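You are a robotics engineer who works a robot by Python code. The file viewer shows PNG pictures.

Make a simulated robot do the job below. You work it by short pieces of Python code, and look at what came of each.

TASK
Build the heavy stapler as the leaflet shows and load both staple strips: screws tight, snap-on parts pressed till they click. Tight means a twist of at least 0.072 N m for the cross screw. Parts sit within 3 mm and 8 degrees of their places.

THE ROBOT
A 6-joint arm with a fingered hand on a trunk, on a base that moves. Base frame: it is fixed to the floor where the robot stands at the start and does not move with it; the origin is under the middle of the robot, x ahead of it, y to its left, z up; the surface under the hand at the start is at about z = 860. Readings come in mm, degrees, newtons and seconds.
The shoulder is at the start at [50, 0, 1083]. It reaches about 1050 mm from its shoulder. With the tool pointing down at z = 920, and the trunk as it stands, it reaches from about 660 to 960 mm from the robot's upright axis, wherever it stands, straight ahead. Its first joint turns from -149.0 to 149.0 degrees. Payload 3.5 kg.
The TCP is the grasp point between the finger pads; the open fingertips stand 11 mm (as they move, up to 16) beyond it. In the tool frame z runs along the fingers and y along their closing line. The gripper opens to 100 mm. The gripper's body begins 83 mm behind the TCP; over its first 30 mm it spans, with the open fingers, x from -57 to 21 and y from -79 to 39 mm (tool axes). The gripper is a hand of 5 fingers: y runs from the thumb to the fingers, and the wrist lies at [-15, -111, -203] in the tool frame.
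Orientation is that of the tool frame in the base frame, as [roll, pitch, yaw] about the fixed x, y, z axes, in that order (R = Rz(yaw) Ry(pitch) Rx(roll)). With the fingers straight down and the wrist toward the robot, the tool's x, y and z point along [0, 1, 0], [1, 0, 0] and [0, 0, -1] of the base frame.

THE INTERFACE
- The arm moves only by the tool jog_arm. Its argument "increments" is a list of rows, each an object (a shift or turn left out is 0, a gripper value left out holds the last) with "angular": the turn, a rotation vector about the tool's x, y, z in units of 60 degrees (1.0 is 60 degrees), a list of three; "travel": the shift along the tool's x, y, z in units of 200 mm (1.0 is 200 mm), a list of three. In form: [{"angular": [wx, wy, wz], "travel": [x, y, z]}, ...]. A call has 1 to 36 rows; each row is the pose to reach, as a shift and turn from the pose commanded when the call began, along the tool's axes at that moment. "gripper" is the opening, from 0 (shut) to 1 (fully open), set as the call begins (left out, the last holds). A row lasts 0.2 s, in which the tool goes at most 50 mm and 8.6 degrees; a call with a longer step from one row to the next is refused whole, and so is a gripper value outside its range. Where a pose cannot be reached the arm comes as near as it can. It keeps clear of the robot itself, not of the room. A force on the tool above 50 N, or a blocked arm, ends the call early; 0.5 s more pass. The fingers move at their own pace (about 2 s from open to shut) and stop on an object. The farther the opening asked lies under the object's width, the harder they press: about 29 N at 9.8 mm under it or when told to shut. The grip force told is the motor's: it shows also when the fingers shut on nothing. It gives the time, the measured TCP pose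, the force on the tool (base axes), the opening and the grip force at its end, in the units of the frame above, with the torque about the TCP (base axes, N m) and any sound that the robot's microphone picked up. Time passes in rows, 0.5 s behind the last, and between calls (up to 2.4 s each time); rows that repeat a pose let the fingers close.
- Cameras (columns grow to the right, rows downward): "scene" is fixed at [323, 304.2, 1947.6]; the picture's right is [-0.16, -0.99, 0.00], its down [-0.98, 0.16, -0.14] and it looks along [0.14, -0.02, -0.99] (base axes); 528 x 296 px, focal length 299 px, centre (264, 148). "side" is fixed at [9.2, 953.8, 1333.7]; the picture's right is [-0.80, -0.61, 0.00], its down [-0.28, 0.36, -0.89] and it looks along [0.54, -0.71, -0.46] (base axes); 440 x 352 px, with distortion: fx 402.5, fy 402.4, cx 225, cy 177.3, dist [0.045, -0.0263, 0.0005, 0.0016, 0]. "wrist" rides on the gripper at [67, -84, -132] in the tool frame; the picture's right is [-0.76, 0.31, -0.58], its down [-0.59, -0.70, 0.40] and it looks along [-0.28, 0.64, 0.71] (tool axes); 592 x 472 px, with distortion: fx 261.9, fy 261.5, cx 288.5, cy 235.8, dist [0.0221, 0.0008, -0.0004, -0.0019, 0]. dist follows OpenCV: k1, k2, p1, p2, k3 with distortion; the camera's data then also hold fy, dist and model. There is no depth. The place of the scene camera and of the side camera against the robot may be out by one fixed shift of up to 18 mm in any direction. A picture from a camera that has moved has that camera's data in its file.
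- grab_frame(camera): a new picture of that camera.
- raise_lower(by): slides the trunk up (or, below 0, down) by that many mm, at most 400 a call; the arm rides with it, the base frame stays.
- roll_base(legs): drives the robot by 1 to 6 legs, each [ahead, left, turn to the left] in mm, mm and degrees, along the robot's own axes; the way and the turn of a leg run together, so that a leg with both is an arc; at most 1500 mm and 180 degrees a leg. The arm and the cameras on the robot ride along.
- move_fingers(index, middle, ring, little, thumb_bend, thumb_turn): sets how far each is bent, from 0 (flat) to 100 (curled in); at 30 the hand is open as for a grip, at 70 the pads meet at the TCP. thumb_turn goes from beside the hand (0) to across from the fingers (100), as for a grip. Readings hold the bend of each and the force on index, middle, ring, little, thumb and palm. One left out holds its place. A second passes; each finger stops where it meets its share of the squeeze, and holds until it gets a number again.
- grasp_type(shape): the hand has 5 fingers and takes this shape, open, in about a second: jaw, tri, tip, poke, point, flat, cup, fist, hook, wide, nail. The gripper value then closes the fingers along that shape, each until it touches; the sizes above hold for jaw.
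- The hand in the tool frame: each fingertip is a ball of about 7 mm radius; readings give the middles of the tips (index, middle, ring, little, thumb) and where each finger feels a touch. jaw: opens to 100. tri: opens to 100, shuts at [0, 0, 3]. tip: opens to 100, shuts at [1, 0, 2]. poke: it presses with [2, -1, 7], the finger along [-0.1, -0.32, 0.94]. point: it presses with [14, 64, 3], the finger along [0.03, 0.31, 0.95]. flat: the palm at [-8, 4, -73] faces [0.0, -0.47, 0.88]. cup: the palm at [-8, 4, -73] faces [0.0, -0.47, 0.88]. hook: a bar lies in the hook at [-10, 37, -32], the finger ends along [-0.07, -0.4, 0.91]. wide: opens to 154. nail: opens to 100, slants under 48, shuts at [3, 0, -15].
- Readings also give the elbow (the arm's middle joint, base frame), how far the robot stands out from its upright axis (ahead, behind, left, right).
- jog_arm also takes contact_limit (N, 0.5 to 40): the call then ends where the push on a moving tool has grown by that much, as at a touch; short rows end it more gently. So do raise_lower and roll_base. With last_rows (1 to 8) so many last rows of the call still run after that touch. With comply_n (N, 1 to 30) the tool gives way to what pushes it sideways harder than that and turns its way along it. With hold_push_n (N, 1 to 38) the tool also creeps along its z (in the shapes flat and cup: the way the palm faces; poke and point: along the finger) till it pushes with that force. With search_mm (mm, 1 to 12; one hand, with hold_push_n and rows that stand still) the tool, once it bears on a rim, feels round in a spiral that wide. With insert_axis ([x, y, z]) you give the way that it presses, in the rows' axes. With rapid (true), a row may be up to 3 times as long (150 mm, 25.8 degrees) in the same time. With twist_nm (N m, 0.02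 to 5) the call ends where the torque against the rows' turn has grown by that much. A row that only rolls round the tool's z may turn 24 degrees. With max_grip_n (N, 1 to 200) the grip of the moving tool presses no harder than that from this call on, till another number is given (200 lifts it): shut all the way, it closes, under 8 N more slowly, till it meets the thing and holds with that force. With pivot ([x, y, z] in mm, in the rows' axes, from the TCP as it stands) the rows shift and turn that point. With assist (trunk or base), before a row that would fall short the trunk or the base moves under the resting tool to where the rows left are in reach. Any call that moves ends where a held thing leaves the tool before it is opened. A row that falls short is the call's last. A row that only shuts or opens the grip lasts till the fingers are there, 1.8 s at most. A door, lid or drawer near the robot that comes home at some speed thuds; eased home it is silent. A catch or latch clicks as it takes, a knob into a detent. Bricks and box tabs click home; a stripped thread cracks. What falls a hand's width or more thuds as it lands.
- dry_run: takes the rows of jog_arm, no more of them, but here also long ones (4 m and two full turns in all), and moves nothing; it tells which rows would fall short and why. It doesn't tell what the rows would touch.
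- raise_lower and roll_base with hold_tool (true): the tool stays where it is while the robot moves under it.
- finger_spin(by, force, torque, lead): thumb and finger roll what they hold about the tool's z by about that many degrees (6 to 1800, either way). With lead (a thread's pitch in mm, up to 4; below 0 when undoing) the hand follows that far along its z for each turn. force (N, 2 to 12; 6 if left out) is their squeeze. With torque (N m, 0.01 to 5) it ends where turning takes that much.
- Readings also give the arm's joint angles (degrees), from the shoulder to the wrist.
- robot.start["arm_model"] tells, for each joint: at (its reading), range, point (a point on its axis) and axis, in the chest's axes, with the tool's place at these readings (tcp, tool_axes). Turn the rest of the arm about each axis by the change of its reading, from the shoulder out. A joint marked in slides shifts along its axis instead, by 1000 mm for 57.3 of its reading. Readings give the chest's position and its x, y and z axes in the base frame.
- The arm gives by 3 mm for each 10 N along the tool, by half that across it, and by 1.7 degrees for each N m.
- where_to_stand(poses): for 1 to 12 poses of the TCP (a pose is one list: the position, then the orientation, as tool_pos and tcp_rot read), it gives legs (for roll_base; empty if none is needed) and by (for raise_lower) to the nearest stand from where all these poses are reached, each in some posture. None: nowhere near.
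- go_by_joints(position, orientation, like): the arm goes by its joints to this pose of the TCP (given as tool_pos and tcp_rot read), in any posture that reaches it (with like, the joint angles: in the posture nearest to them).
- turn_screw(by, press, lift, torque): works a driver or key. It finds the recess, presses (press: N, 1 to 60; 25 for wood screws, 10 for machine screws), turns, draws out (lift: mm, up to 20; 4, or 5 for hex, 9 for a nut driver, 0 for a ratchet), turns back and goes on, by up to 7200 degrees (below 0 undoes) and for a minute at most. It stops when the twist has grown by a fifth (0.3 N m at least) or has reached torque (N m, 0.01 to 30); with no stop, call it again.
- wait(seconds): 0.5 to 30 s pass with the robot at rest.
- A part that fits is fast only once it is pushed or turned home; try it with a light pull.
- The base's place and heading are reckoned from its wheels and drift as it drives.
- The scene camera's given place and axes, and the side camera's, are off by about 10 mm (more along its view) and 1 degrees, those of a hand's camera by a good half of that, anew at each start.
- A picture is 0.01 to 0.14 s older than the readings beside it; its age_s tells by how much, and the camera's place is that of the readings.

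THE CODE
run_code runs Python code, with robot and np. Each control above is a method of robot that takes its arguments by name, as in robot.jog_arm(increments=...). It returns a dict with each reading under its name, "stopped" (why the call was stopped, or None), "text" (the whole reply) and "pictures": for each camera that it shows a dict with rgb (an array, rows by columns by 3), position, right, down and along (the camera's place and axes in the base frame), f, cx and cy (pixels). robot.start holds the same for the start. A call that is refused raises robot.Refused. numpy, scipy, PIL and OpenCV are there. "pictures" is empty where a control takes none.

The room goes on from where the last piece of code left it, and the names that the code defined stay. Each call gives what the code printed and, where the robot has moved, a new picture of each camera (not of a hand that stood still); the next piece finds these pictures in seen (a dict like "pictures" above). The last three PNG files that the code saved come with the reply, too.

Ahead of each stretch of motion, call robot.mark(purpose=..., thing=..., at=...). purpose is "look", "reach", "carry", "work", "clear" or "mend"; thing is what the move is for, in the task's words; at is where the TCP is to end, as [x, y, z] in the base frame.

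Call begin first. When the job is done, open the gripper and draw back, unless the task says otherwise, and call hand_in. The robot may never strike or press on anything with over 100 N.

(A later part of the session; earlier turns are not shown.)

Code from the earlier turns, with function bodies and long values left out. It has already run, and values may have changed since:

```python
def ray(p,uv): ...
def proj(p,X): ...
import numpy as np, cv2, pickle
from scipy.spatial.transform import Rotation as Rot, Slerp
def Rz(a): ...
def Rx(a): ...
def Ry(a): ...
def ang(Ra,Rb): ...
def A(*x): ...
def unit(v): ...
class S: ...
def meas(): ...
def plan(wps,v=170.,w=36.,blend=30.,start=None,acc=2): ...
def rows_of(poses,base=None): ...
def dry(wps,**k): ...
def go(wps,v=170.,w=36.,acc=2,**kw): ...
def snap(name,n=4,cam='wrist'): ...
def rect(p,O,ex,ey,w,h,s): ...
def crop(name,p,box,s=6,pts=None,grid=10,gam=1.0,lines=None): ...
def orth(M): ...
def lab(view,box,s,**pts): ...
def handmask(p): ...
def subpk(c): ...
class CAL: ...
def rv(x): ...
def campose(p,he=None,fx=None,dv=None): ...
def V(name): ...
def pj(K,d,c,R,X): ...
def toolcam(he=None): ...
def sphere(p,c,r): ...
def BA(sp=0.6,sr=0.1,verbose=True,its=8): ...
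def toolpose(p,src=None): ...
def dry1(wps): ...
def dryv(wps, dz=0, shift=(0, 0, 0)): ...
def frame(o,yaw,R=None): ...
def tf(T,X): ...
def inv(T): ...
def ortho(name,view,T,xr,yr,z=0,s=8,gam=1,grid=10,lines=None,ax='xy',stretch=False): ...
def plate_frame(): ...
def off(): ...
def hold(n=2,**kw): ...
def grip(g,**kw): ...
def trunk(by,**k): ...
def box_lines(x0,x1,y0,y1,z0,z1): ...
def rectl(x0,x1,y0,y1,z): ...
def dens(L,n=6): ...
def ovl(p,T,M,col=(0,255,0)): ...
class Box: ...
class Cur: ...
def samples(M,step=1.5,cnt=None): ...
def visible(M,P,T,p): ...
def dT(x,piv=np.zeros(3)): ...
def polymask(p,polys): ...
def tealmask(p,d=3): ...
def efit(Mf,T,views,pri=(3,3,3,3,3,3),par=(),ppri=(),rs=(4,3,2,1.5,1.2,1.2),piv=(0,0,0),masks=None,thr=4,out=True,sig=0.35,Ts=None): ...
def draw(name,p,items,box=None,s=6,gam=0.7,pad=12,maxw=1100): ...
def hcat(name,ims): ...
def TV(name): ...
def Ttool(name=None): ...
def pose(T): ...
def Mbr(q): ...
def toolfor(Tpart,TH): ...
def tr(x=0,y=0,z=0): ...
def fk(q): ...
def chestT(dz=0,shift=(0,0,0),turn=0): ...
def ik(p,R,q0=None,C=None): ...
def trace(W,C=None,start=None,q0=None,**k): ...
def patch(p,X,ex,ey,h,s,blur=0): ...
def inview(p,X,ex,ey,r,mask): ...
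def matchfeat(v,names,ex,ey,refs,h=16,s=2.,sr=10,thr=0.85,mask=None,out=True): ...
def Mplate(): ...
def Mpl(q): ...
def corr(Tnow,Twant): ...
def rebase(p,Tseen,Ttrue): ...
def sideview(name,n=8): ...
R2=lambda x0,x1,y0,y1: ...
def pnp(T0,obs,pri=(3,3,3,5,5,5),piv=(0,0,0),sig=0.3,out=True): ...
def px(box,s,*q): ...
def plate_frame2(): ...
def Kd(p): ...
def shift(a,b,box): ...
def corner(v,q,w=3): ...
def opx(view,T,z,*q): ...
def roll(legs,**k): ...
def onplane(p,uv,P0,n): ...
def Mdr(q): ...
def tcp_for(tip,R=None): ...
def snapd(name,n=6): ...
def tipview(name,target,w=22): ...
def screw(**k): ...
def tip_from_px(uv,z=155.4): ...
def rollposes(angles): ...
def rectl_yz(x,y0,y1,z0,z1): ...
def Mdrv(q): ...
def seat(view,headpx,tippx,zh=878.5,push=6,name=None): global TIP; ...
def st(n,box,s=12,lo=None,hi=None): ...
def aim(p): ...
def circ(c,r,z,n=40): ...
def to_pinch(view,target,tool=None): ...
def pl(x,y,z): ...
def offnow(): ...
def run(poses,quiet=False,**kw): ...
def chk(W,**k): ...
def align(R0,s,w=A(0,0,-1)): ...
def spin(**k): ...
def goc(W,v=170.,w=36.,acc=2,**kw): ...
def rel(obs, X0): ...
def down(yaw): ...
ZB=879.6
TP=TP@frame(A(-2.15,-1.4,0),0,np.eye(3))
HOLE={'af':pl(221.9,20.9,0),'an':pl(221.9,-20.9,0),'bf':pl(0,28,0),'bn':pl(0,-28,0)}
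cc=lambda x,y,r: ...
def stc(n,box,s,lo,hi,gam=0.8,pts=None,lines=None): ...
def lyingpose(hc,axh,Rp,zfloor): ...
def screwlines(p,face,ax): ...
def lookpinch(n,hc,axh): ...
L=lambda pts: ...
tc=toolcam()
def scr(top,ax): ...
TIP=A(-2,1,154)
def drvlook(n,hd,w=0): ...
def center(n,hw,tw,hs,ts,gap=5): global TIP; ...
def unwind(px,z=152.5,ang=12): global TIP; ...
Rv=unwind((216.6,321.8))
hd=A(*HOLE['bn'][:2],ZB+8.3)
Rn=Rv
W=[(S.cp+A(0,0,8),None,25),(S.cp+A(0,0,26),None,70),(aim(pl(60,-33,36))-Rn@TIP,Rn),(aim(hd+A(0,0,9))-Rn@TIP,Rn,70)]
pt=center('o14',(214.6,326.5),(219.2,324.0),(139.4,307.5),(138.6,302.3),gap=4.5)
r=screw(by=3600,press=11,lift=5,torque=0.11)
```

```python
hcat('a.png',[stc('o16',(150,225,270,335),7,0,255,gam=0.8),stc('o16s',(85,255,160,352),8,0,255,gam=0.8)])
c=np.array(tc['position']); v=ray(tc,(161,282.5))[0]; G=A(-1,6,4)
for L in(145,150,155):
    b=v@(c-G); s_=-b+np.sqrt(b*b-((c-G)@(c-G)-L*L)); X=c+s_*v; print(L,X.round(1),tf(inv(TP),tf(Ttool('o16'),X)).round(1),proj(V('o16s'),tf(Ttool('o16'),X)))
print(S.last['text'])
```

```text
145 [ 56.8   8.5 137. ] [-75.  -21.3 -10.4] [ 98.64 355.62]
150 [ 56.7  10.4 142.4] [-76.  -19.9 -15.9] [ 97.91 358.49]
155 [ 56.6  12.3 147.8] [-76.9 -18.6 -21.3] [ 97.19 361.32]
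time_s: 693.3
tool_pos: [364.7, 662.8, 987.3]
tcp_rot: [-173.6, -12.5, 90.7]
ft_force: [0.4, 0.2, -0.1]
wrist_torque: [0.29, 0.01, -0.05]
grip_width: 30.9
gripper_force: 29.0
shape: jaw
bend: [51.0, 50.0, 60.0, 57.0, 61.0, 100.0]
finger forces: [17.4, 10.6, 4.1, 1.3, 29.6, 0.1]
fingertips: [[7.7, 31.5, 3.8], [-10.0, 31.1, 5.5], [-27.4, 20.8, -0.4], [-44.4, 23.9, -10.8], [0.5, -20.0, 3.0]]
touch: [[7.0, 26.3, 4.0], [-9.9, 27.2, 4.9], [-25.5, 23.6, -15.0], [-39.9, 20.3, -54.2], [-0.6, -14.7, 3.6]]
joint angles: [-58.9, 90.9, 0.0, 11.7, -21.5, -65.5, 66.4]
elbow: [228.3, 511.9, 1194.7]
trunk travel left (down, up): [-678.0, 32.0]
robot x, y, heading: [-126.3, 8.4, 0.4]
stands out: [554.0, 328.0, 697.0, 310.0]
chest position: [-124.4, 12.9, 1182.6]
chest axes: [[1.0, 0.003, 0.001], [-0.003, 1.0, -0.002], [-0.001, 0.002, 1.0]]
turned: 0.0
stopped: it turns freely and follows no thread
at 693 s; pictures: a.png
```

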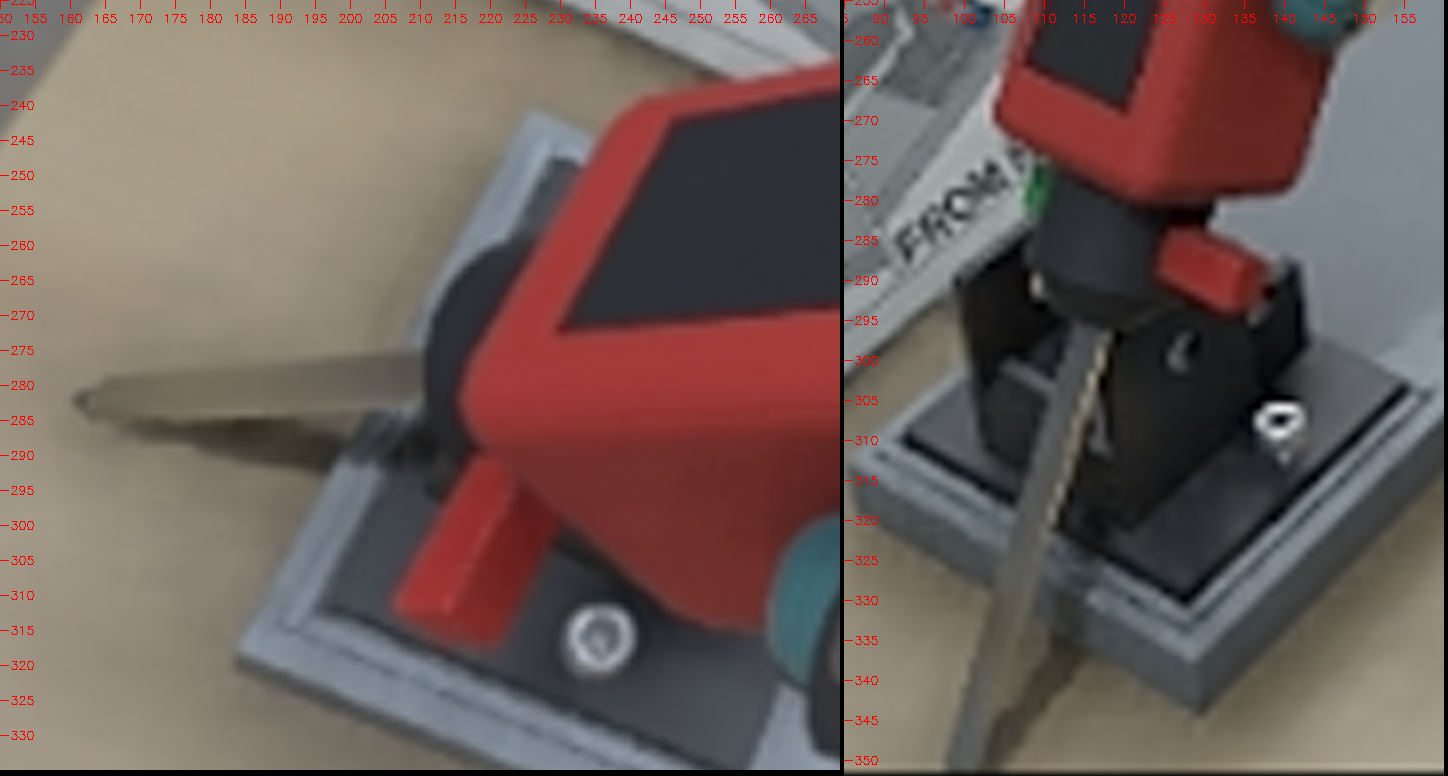

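```python
TIP=A(56.7,10.4,142.4); G=A(-1,6,4); adr=unit(TIP-G)
Rv=align(down(0),adr); OFF=A(2.0,1.5,-4.0); sh=pl(181.7,0,0)
robot.mark(purpose='mend',thing='electric cross driver',at=(sh+A(0,0,150)).tolist())
W=[(S.cp+A(0,0,30),None,50),(S.cp+A(0,0,88),None,110),(aim(pl(60,-10,70))-Rv@TIP,Rv),(aim(sh+A(0,0,26))-Rv@TIP,Rv),(aim(sh+A(0,0,7))-Rv@TIP,Rv,50)]
for p_,R_ in plan(W,v=130): print(tf(inv(TP),p_+OFF+R_@TIP).round(),end=' ')
r=goc(W,v=130); print(r['fingertips'],r['finger forces'])
hd=sh
def drvlook(n,hd,w=26):
    snapd(n,6); q=snap(n+'s',8,'side'); q['fixed']='side'
    p=V(n); u=proj(p,hd); us=proj(V(n+'s'),hd); tw=tf(Ttool(n),TIP); print('tip-head',tw-hd,'head px',u,us)
    vl=proj(V(n+'s'),[hd,hd+A(0,0,90)]); c=np.round(u).astype(int)
    hcat('a.png',[stc(n,(c[0]-18,c[1]-25,c[0]+37,c[1]+20),18,0,255,gam=0.8,pts=[u],lines=[proj(p,[hd,hd+A(0,0,70)])+A(0,8)]),stc(n+'s',(int(us[0])-14,int(us[1])-42,int(us[0])+16,int(us[1])+8),16,0,255,gam=0.8,pts=[us],lines=[vl+A(-8,0)])])
drvlook('o17',hd)
```

```text
[-76. -21. -13.] [-76. -21.  -7.] [-76. -21.   3.] [-76. -21.  16.] [-76. -21.  33.] [-76. -21.  54.] [-67. -20.  65.] [-46. -19.  67.] [-20. -17.  64.] [  8. -15.  64.] [ 35. -13.  66.] [ 62. -11.  66.] [87. -9. 60.] [110.  -7.  52.] [134.  -5.  43.] [158.  -3.  35.] [175.  -2.  26.] [182.  -1.  17.] [182.  -1.  10.] [182.  -1.   7.] t 697.7 pos [395.3, 494.9, 1037.2] rot [-178.4, 22.9, 90.4] F [-0.5, 1.0, -2.3] T [0.02, 0.04, 0.0] w 31.3 gf 29.5 stop None
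    touch: [[6.4, 27.7, 4.6], [-9.7, 26.9, 5.3], [-23.3, 22.6, -15.4], -, [0.1, -15.1, 3.4]] | joints allow a turn about the tool's z of: [40.0, -100.0]
    meas-cmd [ 1.76  0.11 -3.66] [-0.28 -0.21  0.12] q [-56.3, 94.3, 0.0, 10.3, -41.0, -89.8, 47.2] chest z 1182.6
[[5.7, 30.9, 4.4], [-10.0, 31.1, 5.5], [-28.8, 20.4, -1.5], [-42.4, 24.0, -10.7], [0.5, -20.0, 3.0]] [16.9, 11.5, 1.2, 0.1, 29.4, 0.1]
tip-head [ 0.28 -2.33  7.3 ] head px [154.89 281.47] [195.69 245.64]
at 698 s; pictures: scene, wrist, side, a.png
```

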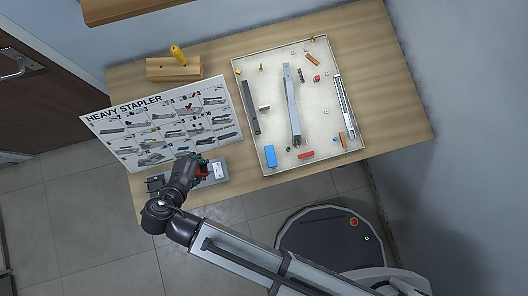

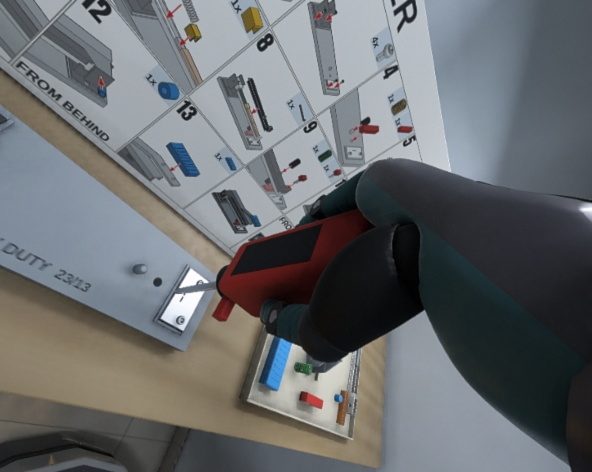

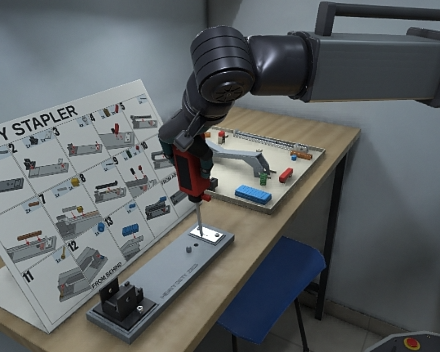

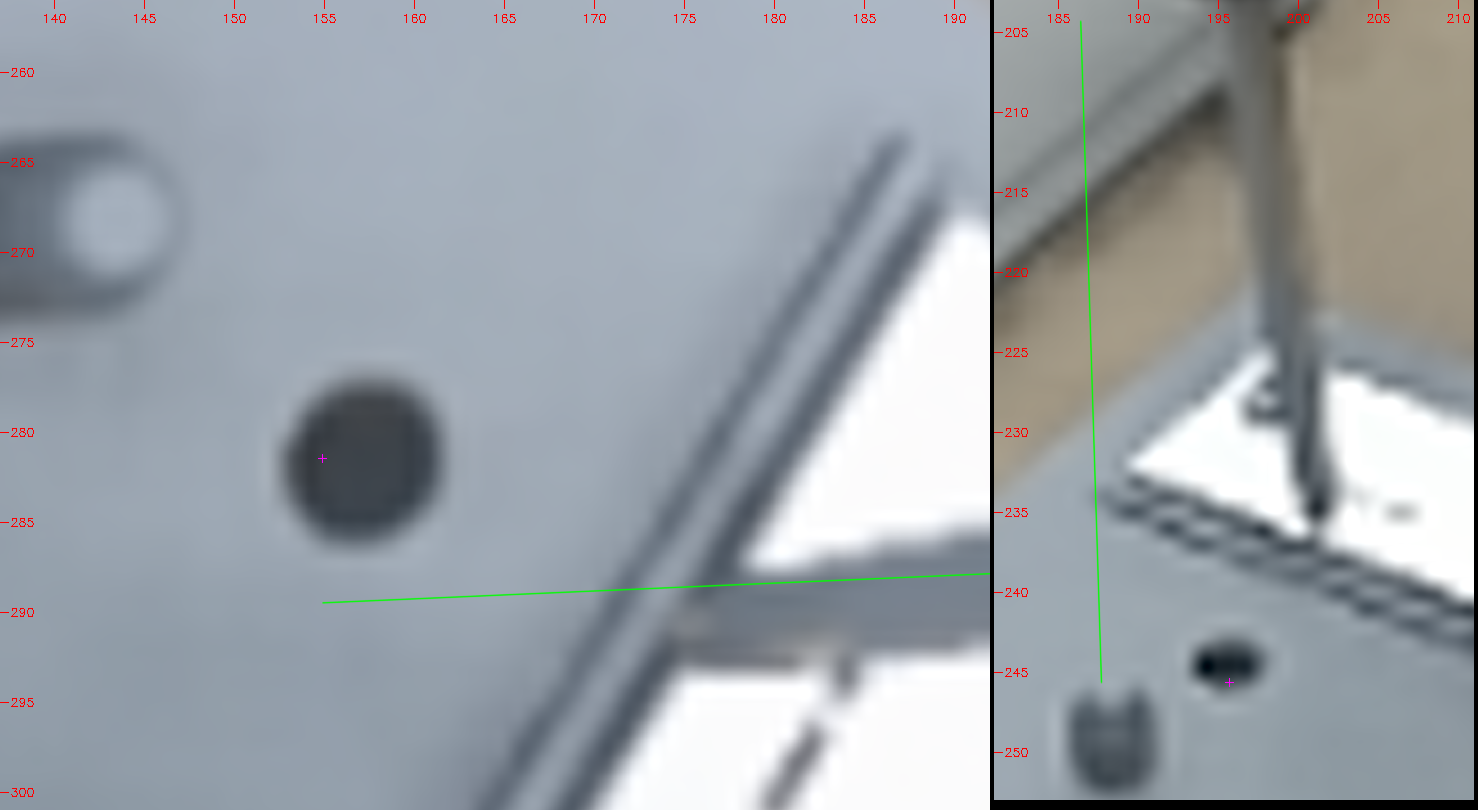

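```python
pt=center('o17',(157.2,281.7),(173.5,291.3),(195.6,244.6),(201.3,236.7),gap=4)
tw=pt+S.cR@TIP; adr=unit(TIP-G); Rv=align(down(0),adr); print(np.linalg.norm(TIP-G))
r=goc([(tw-Rv@TIP,Rv)],v=40,acc=1)
drvlook('o18',hd)
```

```text
d [ 0.84 15.43 -9.39] [array([0. , 0.2]), array([-0.1,  0. ])] TIP [ 41.98  10.47 146.36]
148.77358868150446
t 698.5 pos [396.0, 496.5, 1031.6] rot [-178.2, 17.5, 90.4] F [-0.2, -0.3, -3.5] T [0.04, 0.01, -0.01] w 31.3 gf 28.8 stop None
    touch: [[5.3, 26.7, 4.2], [-9.9, 26.9, 4.9], [-22.2, 22.7, -15.5], -, [0.1, -14.7, 2.9]] | joints allow a turn about the tool's z of: [50.0, -100.0]
    meas-cmd [ 1.58  1.75 -4.88] [-0.71 -0.    0.13] q [-55.3, 94.5, 0.0, 9.5, -37.8, -86.0, 49.3] chest z 1182.6
tip-head [ 0.72 -1.49  3.06] head px [170.24 291.35] [195.69 245.64]
at 698 s; pictures: scene, wrist, side, a.png
```

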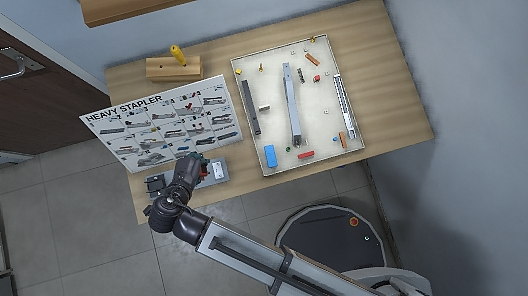

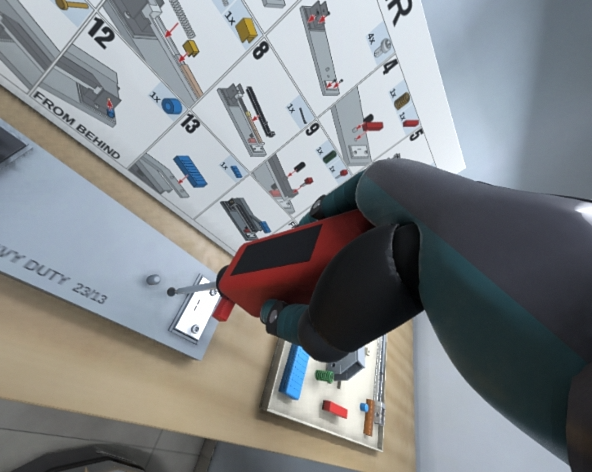

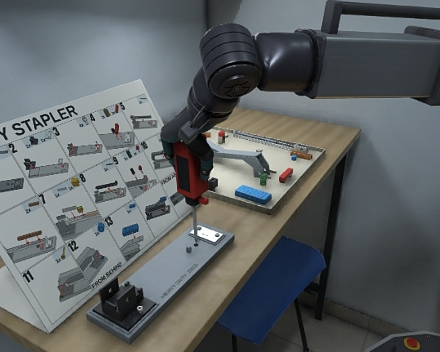

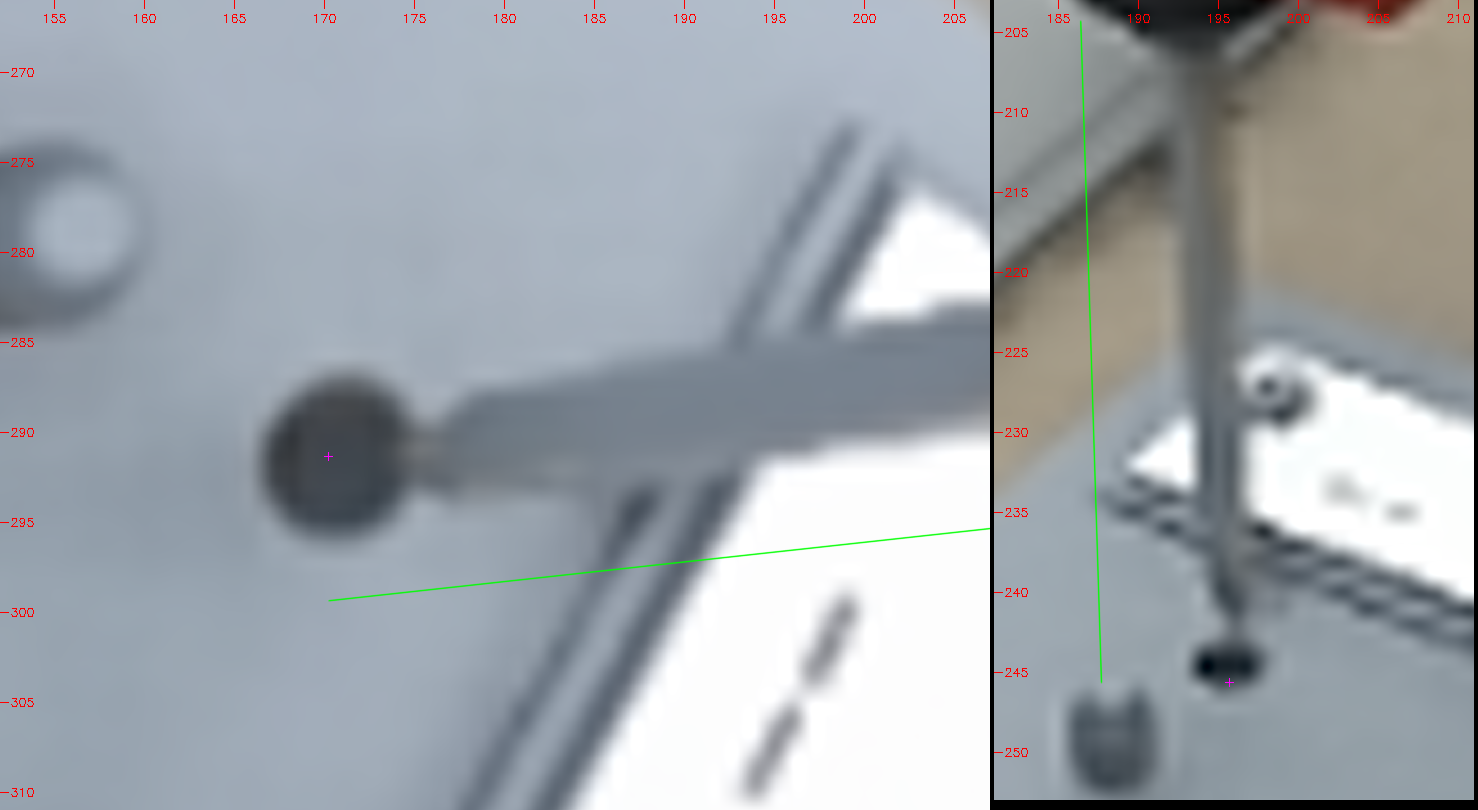

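```python
r=run([(S.cp+A(0,0,-k),S.cR) for k in(3,6,9,11.5)],contact_limit=3)
Gw=S.cp+S.cR@G; Rf=Rx(0.6)@down(0)@Rx(1.7*0)
def pivrows(R1,R2,n): sl=Slerp([0,1],Rot.from_matrix([R1,R2])); return [(Gw-sl(t).as_matrix()@G,sl(t).as_matrix()) for t in np.linspace(0,1,n+1)[1:]]
Rt=align(down(0),unit(A(0,4.4,148))); Ro=Rt@Ry(5)
r=run(pivrows(S.cR,Ro,7)+[(Gw-Ro@G,Ro)]); print(r['fingertips'],r['finger forces'])
r=run(pivrows(Ro,Rt,2)+[(Gw-Rt@G,Rt)]*2); print(r['fingertips'],r['finger forces'])
TIP=G+A(0,4.4,148.7)
drvlook('o19',hd)
```

```text
t 699.6 pos [395.7, 495.8, 1019.2] rot [-178.2, 17.5, 90.4] F [0.4, -0.5, -2.7] T [0.04, 0.05, -0.03] w 31.3 gf 28.7 stop None
    touch: [[6.1, 26.6, 4.7], [-10.2, 27.5, 5.1], [-22.4, 22.6, -15.9], -, [-0.1, -15.5, 4.0]] | joints allow a turn about the tool's z of: [50.0, -100.0]
    meas-cmd [ 1.28  1.05 -5.78] [-0.71 -0.    0.13] q [-55.3, 93.4, 0.0, 9.4, -37.9, -85.2, 50.0] chest z 1182.6
t 701.4 pos [396.5, 493.4, 1022.0] rot [-178.2, -4.1, 89.9] F [-0.6, -4.5, -3.2] T [-0.54, 0.06, -0.01] w 30.4 gf 29.5 stop None
    touch: [[5.9, 26.4, 4.2], [-11.1, 28.1, 3.7], -, -, [-5.0, -15.0, 2.2]] | joints allow a turn about the tool's z of: [80.0, -170.0]
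    meas-cmd [ 2.07  0.14 -3.51] [-0.9   0.09  0.06] q [-50.8, 94.3, 0.0, 5.9, -26.0, -69.7, 56.2] chest z 1182.8
[[5.6, 29.9, 4.1], [-10.7, 31.8, 3.4], [-26.4, 20.7, -0.2], [-42.4, 24.0, -10.7], [-4.9, -20.0, 2.5]] [16.1, 14.3, 0.1, 0.1, 31.4, 0.1]
t 702.4 pos [396.4, 493.2, 1021.3] rot [-178.5, 0.1, 89.7] F [-0.9, -1.2, -2.8] T [-0.08, 0.06, 0.02] w 30.3 gf 29.2 stop None
    mean force: [-0.55, -0.62, -2.96] | touch: [[6.3, 26.1, 3.6], [-11.0, 27.5, 4.6], -, -, [-0.1, -15.9, 2.8]] | joints allow a turn about the tool's z of: [70.0, -110.0]
    meas-cmd [ 1.97 -0.41 -4.14] [-0.1 -0.2 -0.3] q [-51.9, 94.3, 0.0, 6.5, -28.6, -73.0, 55.6] chest z 1182.8
[[6.8, 29.4, 3.3], [-11.5, 30.9, 4.0], [-27.0, 18.6, 0.0], [-42.4, 24.0, -10.7], [0.0, -19.7, 3.1]] [17.3, 12.1, 0.0, 0.0, 29.5, 0.1]
tip-head [ 0.89 -1.99 -8.07] head px [208.17 312.86] [195.69 245.64]
at 702 s; pictures: scene, wrist, side, a.png
```

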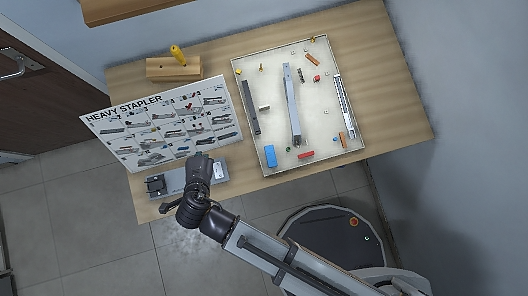

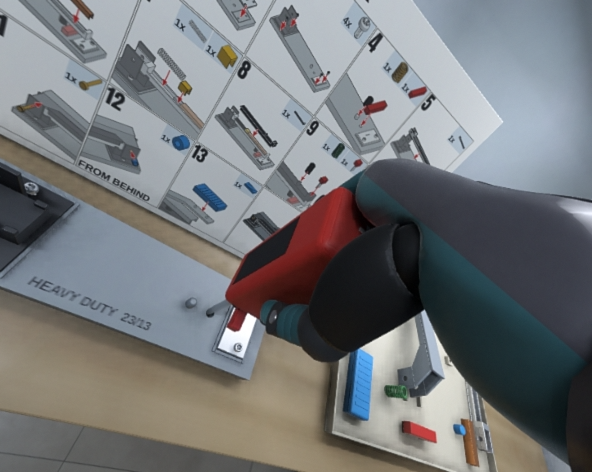

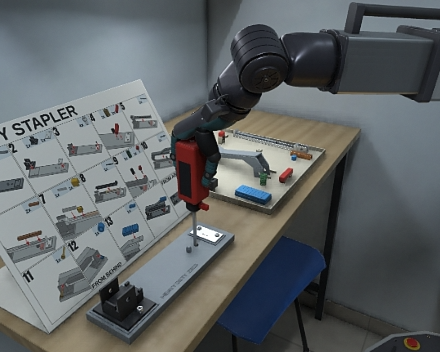

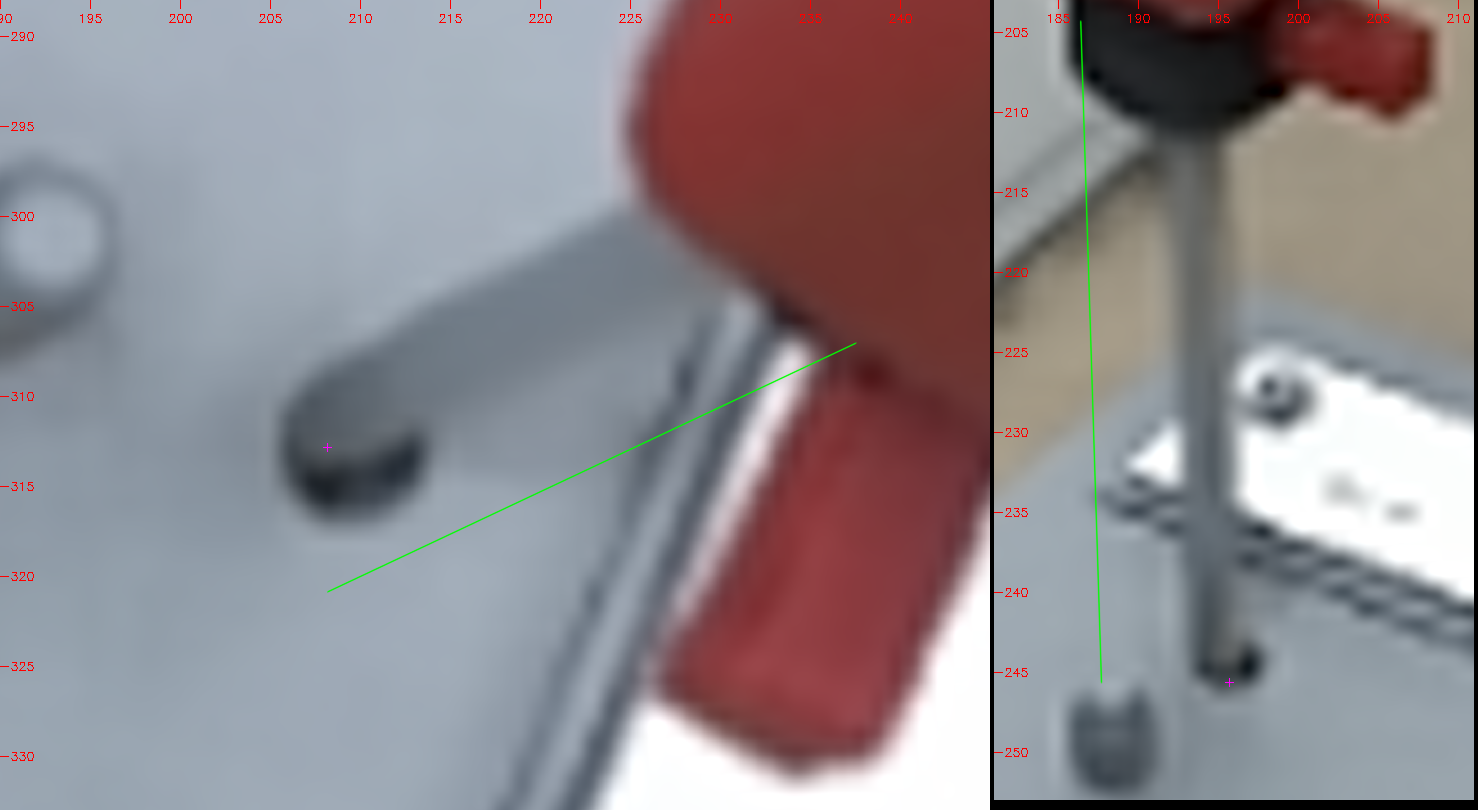

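```python
hd=A(*HOLE['bn'][:2],ZB+8.3); Rn=S.cR.copy(); TIP=A(0.5,11,153); OFF=A(3.5,2.0,-4.0)
robot.mark(purpose='reach',thing='near bracket cross screw',at=(hd+A(0,0,160)).tolist())
W=[(S.cp+A(0,0,12),None,40),(S.cp+A(0,0,36),None,80),(aim(pl(60,-33,32))-Rn@TIP,Rn),(aim(hd+A(0,0,8))-Rn@TIP,Rn,70)]
r=goc(W,v=140); print(r['fingertips'],r['finger forces'])
drvlook('o20',hd)
```

```text
t 705.5 pos [349.0, 669.0, 1047.6] rot [-178.5, 0.2, 89.7] F [-0.8, -0.1, -2.1] T [-0.03, -0.01, -0.01] w 30.0 gf 29.0 stop None
    touch: [[7.1, 25.7, 4.3], [-10.0, 27.0, 5.6], -, -, [-1.1, -16.8, 3.0]] | joints allow a turn about the tool's z of: [50.0, -120.0]
    meas-cmd [ 2.23 -0.62 -5.56] [-0.2 -0.2 -0.3] q [-63.6, 95.7, 0.0, 13.8, -31.9, -80.2, 65.1] chest z 1183.4
[[6.8, 29.4, 3.3], [-10.0, 31.2, 4.3], [-28.2, 19.9, -0.5], [-42.4, 24.0, -10.7], [-1.2, -19.9, 3.0]] [17.8, 11.1, 0.0, 0.1, 29.0, 0.0]
tip-head [-1.08 -3.07  6.37] head px [202.52 311.81] [139.13 309.92]
at 706 s; pictures: scene, wrist, side, a.png
```

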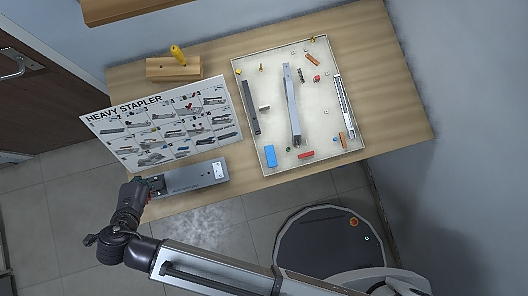

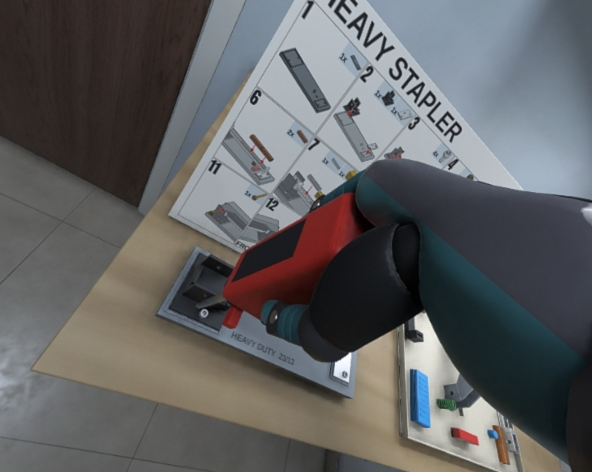

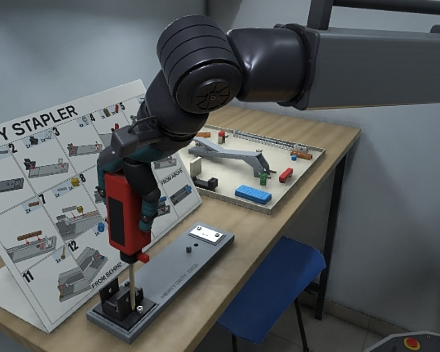

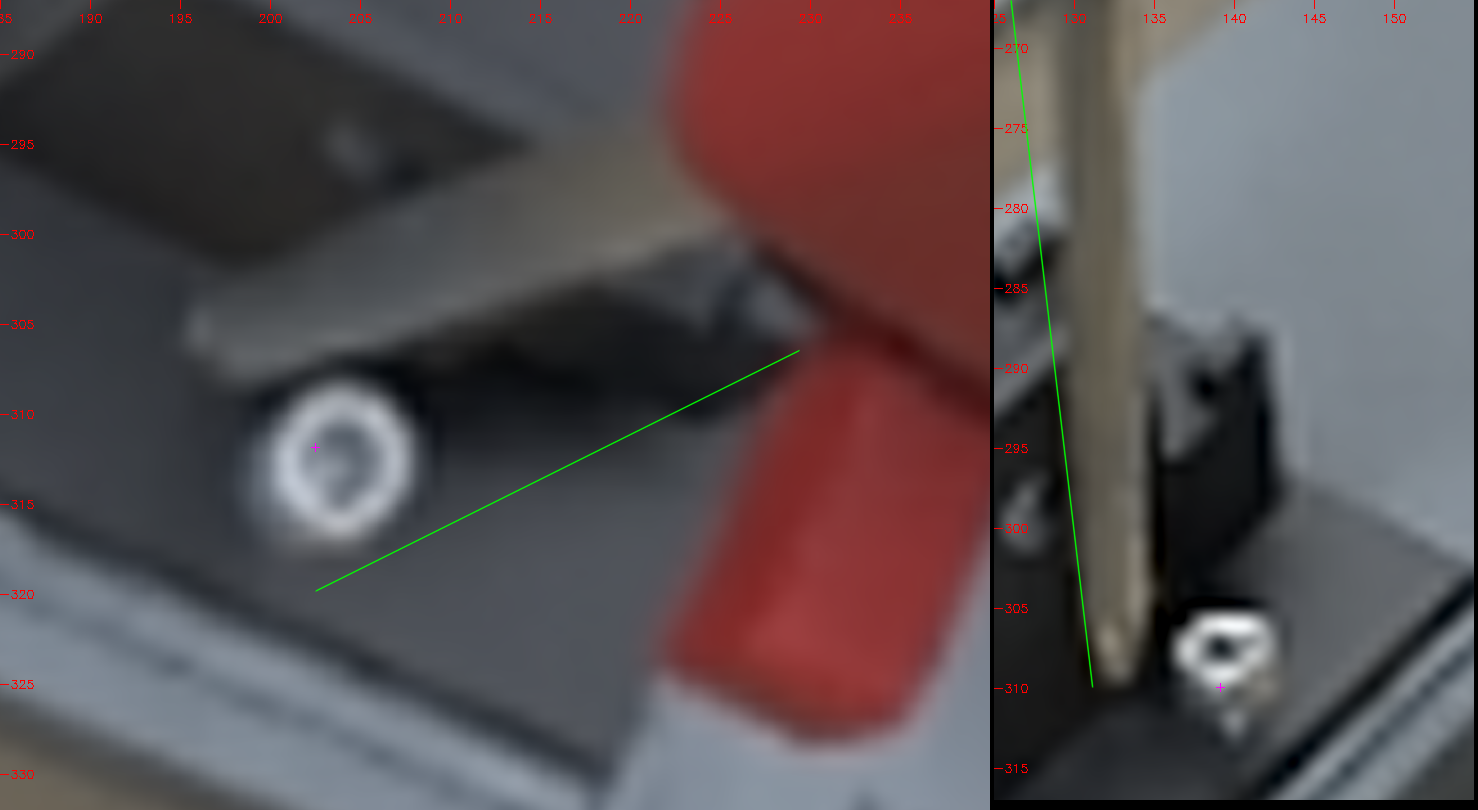

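```python
pt=center('o20',(204,312.6),(195.3,306.3),(139.4,307.5),(132.7,309.8),gap=5)
tw=pt+S.cR@TIP; G=A(-1,5.5,4); adr=unit(TIP-G); Rv=Rx(0.3)@align(down(0),adr); print(np.linalg.norm(TIP-G),adr)
r=goc([(S.cp+A(0,0,max(0,pt[2]-S.cp[2])+1),None),(tw-Rv@TIP,Rv)],v=35,acc=1); print(r['fingertips'],r['finger forces'])
drvlook('o21',hd)
```

```text
d [  0.95 -12.73  -6.54] [array([-0. , -0.1]), array([ 0., -0.])] TIP [ 14.46  11.14 152.77]
149.67589697755452 [0.1  0.04 0.99]
t 706.3 pos [350.5, 673.1, 1047.9] rot [-177.5, 6.1, 90.2] F [-0.1, 0.4, -3.2] T [0.03, 0.03, -0.01] w 30.0 gf 29.4 stop None
    touch: [[7.3, 26.3, 4.3], [-10.0, 26.9, 5.4], -, -, [-0.5, -15.7, 2.8]] | joints allow a turn about the tool's z of: [30.0, -120.0]
    meas-cmd [ 1.53  1.14 -4.44] [-0.47  0.33  0.05] q [-64.0, 95.7, 0.0, 15.2, -33.3, -84.8, 61.9] chest z 1183.4
[[6.8, 29.4, 3.3], [-10.0, 31.2, 4.3], [-28.2, 19.9, -0.5], [-42.4, 24.0, -10.7], [-1.2, -19.9, 3.0]] [17.9, 11.1, 0.0, 0.0, 29.0, 0.0]
tip-head [-1.65 -1.13  6.2 ] head px [193.02 305.02] [139.13 309.92]
at 706 s; pictures: scene, wrist, side, a.png
```

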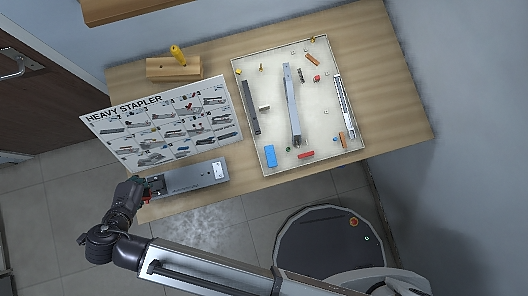

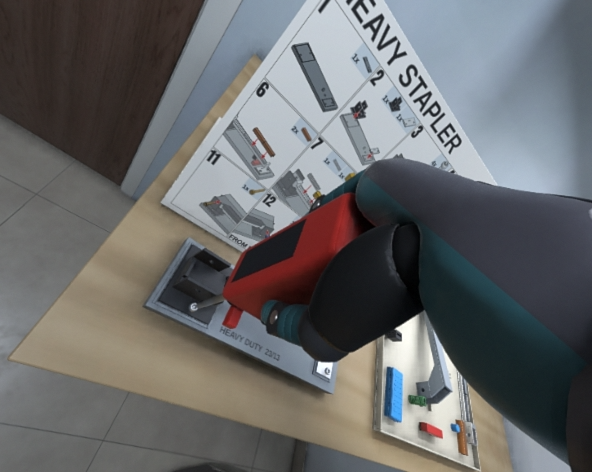

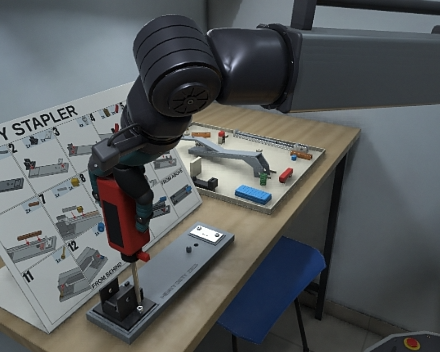

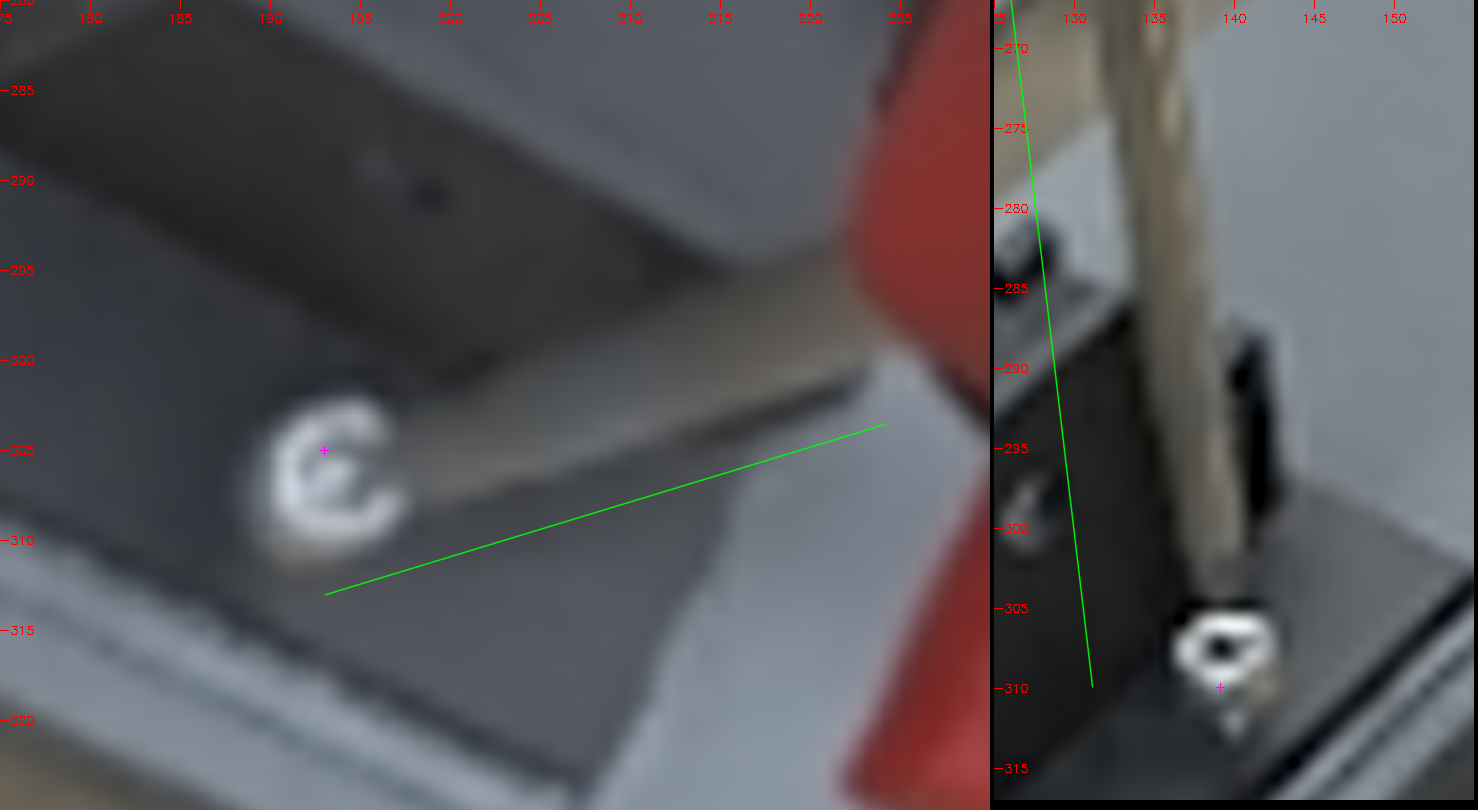

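```python
pt=center('o21',(193.8,306.3),(195.3,306.0),(139.4,307.5),(139.2,305.0),gap=0); dz=pt[2]-S.cp[2]; pt[2]=S.cp[2]
robot.mark(purpose='work',thing='near bracket cross screw',at=(meas()[0]-A(0,0,12)).tolist())
r=run([(pt,S.cR)]+[(pt+A(0,0,-k),S.cR) for k in np.arange(1.2,-dz+6,1.2)],contact_limit=3)
ax=(S.cR.T@A(0,0,-1)).tolist()
r=run([(S.cp,S.cR)]*6,hold_push_n=12,insert_axis=ax); print(r['fingertips'],r['finger forces'])
drvlook('o22',hd)
```

```text
d [ 0.61 -0.32 -5.57] [array([0., 0.]), array([-0.,  0.])] TIP [ 14.52  11.54 153.38]
t 708.7 pos [351.9, 672.6, 1040.7] rot [-177.5, 6.0, 90.3] F [-0.2, 0.6, -1.5] T [0.03, 0.02, 0.01] w 30.0 gf 29.4 stop stopped in row 9: the force on the tool changed by as much as was asked; the commanded pose now lies on the row's line, as far along as the tool got
    touch: [[7.1, 25.5, 4.2], [-10.3, 26.3, 4.9], -, -, [-1.7, -15.7, 3.2]] | joints allow a turn about the tool's z of: [40.0, -120.0] | stopped in row 9: the force on the tool changed by as much as was asked; the commanded pose now lies on the row's line, as far along as the tool got
    meas-cmd [ 3.5  2.  -4. ] [-0.37  0.33  0.15] q [-64.0, 95.1, 0.0, 15.1, -33.3, -84.2, 62.2] chest z 1183.4
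t 710.1 pos [352.7, 672.9, 1038.5] rot [-177.7, 5.9, 90.4] F [-0.7, 0.4, 8.5] T [0.02, 0.04, 0.02] w 30.0 gf 29.3 stop None
    mean force: [-0.15, 0.17, 6.58] | touch: [[6.8, 26.0, 4.4], [-9.9, 27.0, 5.1], -, -, [-1.2, -15.8, 3.1]] | joints allow a turn about the tool's z of: [40.0, -120.0]
    meas-cmd [ 3.5  2.  -4. ] [-0.27  0.13  0.27] q [-63.9, 95.0, 0.0, 15.1, -33.3, -84.0, 62.2] chest z 1182.1
[[6.8, 29.4, 3.3], [-10.0, 31.2, 4.3], [-28.2, 19.9, -0.5], [-42.4, 24.0, -10.7], [-1.2, -19.9, 3.0]] [18.9, 11.4, 0.0, 0.0, 30.5, 0.0]
tip-head [ 0.62 -0.82 -4.06] head px [195.9  305.67] [139.13 309.92]
at 719 s; pictures: scene, wrist, side, a.png
```

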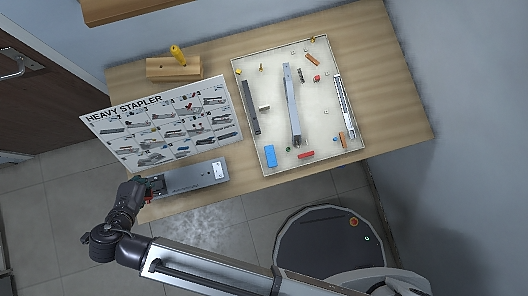

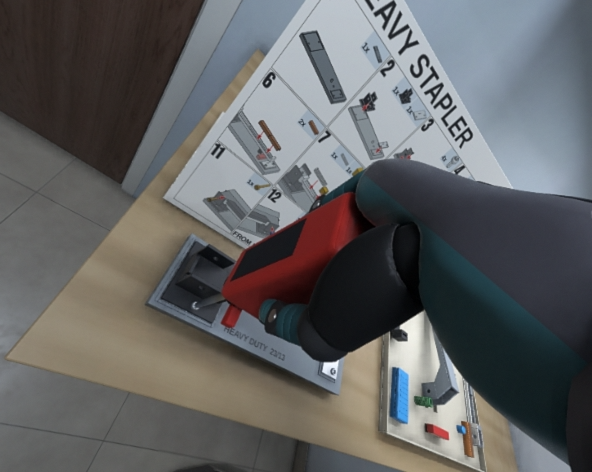

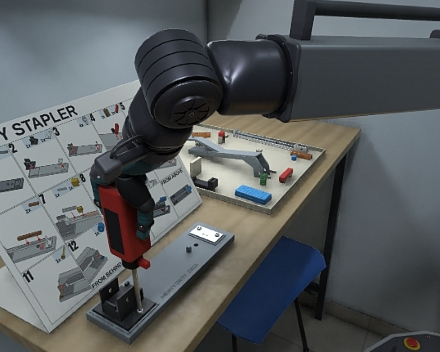

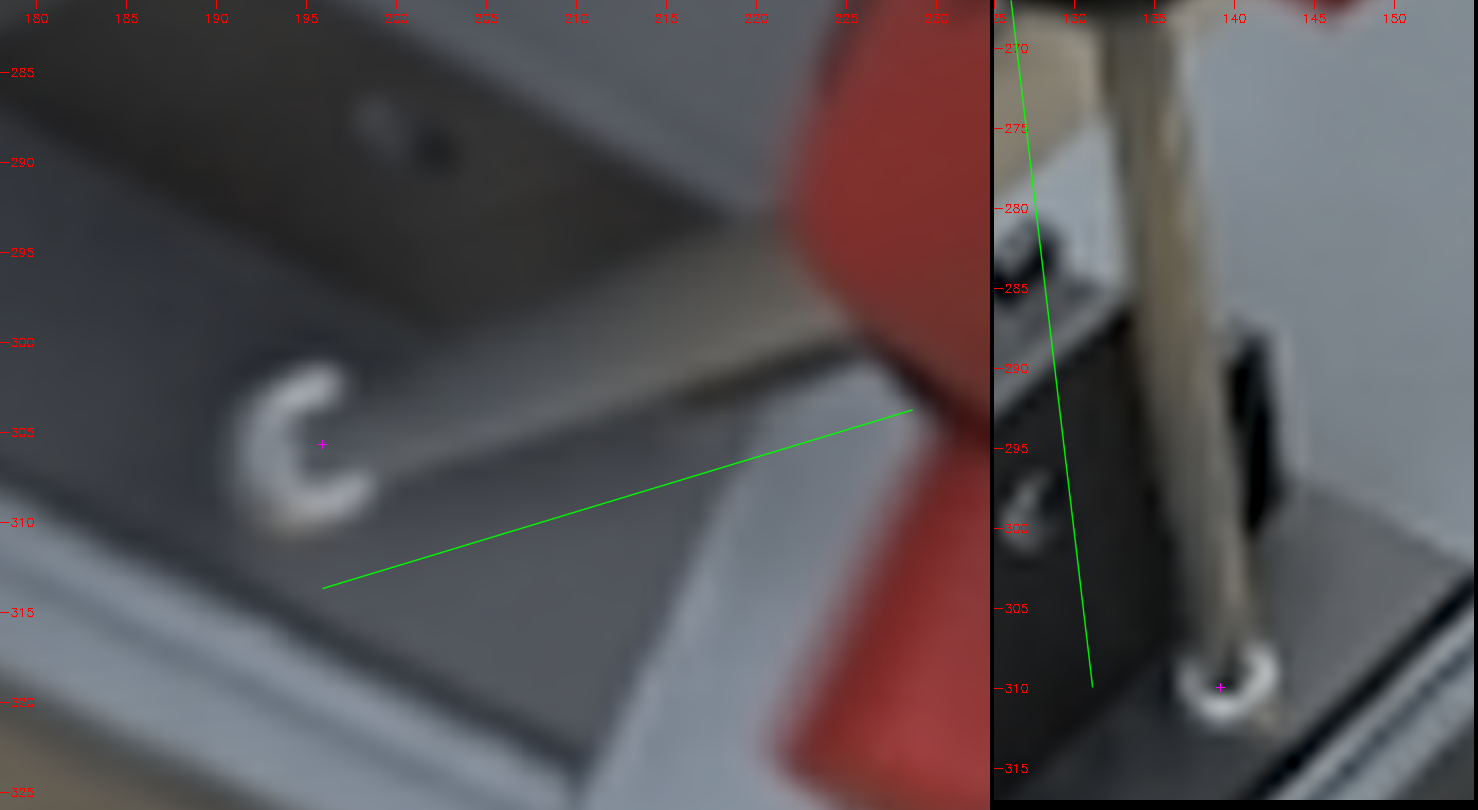

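```python
for k in range(4):
    r=run([(S.cp,S.cR)]*6,hold_push_n=13,insert_axis=ax)
    if 'click' in r['text'] or 'crack' in r['text'] or abs(r['wrist_torque'][2])>0.25 or r['tool_pos'][2]<1028: break
print(r['fingertips'],r['finger forces'])
snapd('o23',1); q=snap('o23s',2,'side'); q['fixed']='side'
hcat('a.png',[stc('o23',(178,280,233,325),16,0,255,gam=0.8),stc('o23s',(125,285,155,322),19,0,255,gam=0.8)])
```

```text
t 720.6 pos [352.6, 671.9, 1033.3] rot [-179.0, 5.7, 91.5] F [2.6, 1.5, 9.9] T [0.16, -0.44, 0.85] w 29.6 gf 29.0 stop None
    mean force: [1.74, 1.16, 6.78] | touch: [[6.1, 24.9, 3.9], [-8.4, 31.5, 4.9], [-23.0, 28.6, -62.3], -, [-11.7, -14.1, 0.8]] | joints allow a turn about the tool's z of: [40.0, -120.0] | heard: click
    meas-cmd [ 3.5  2.  -4. ] [0. 0. 0.] q [-64.1, 94.4, 0.0, 14.8, -34.3, -82.2, 62.1] chest z 1182.1
[[8.3, 27.8, 3.7], [-7.8, 35.4, 5.2], [-28.2, 19.9, -0.5], [-42.4, 24.0, -10.7], [-12.2, -18.2, 0.9]] [16.0, 19.9, 0.4, 0.0, 33.0, 0.1]
at 721 s; pictures: scene, wrist, side, a.png
```

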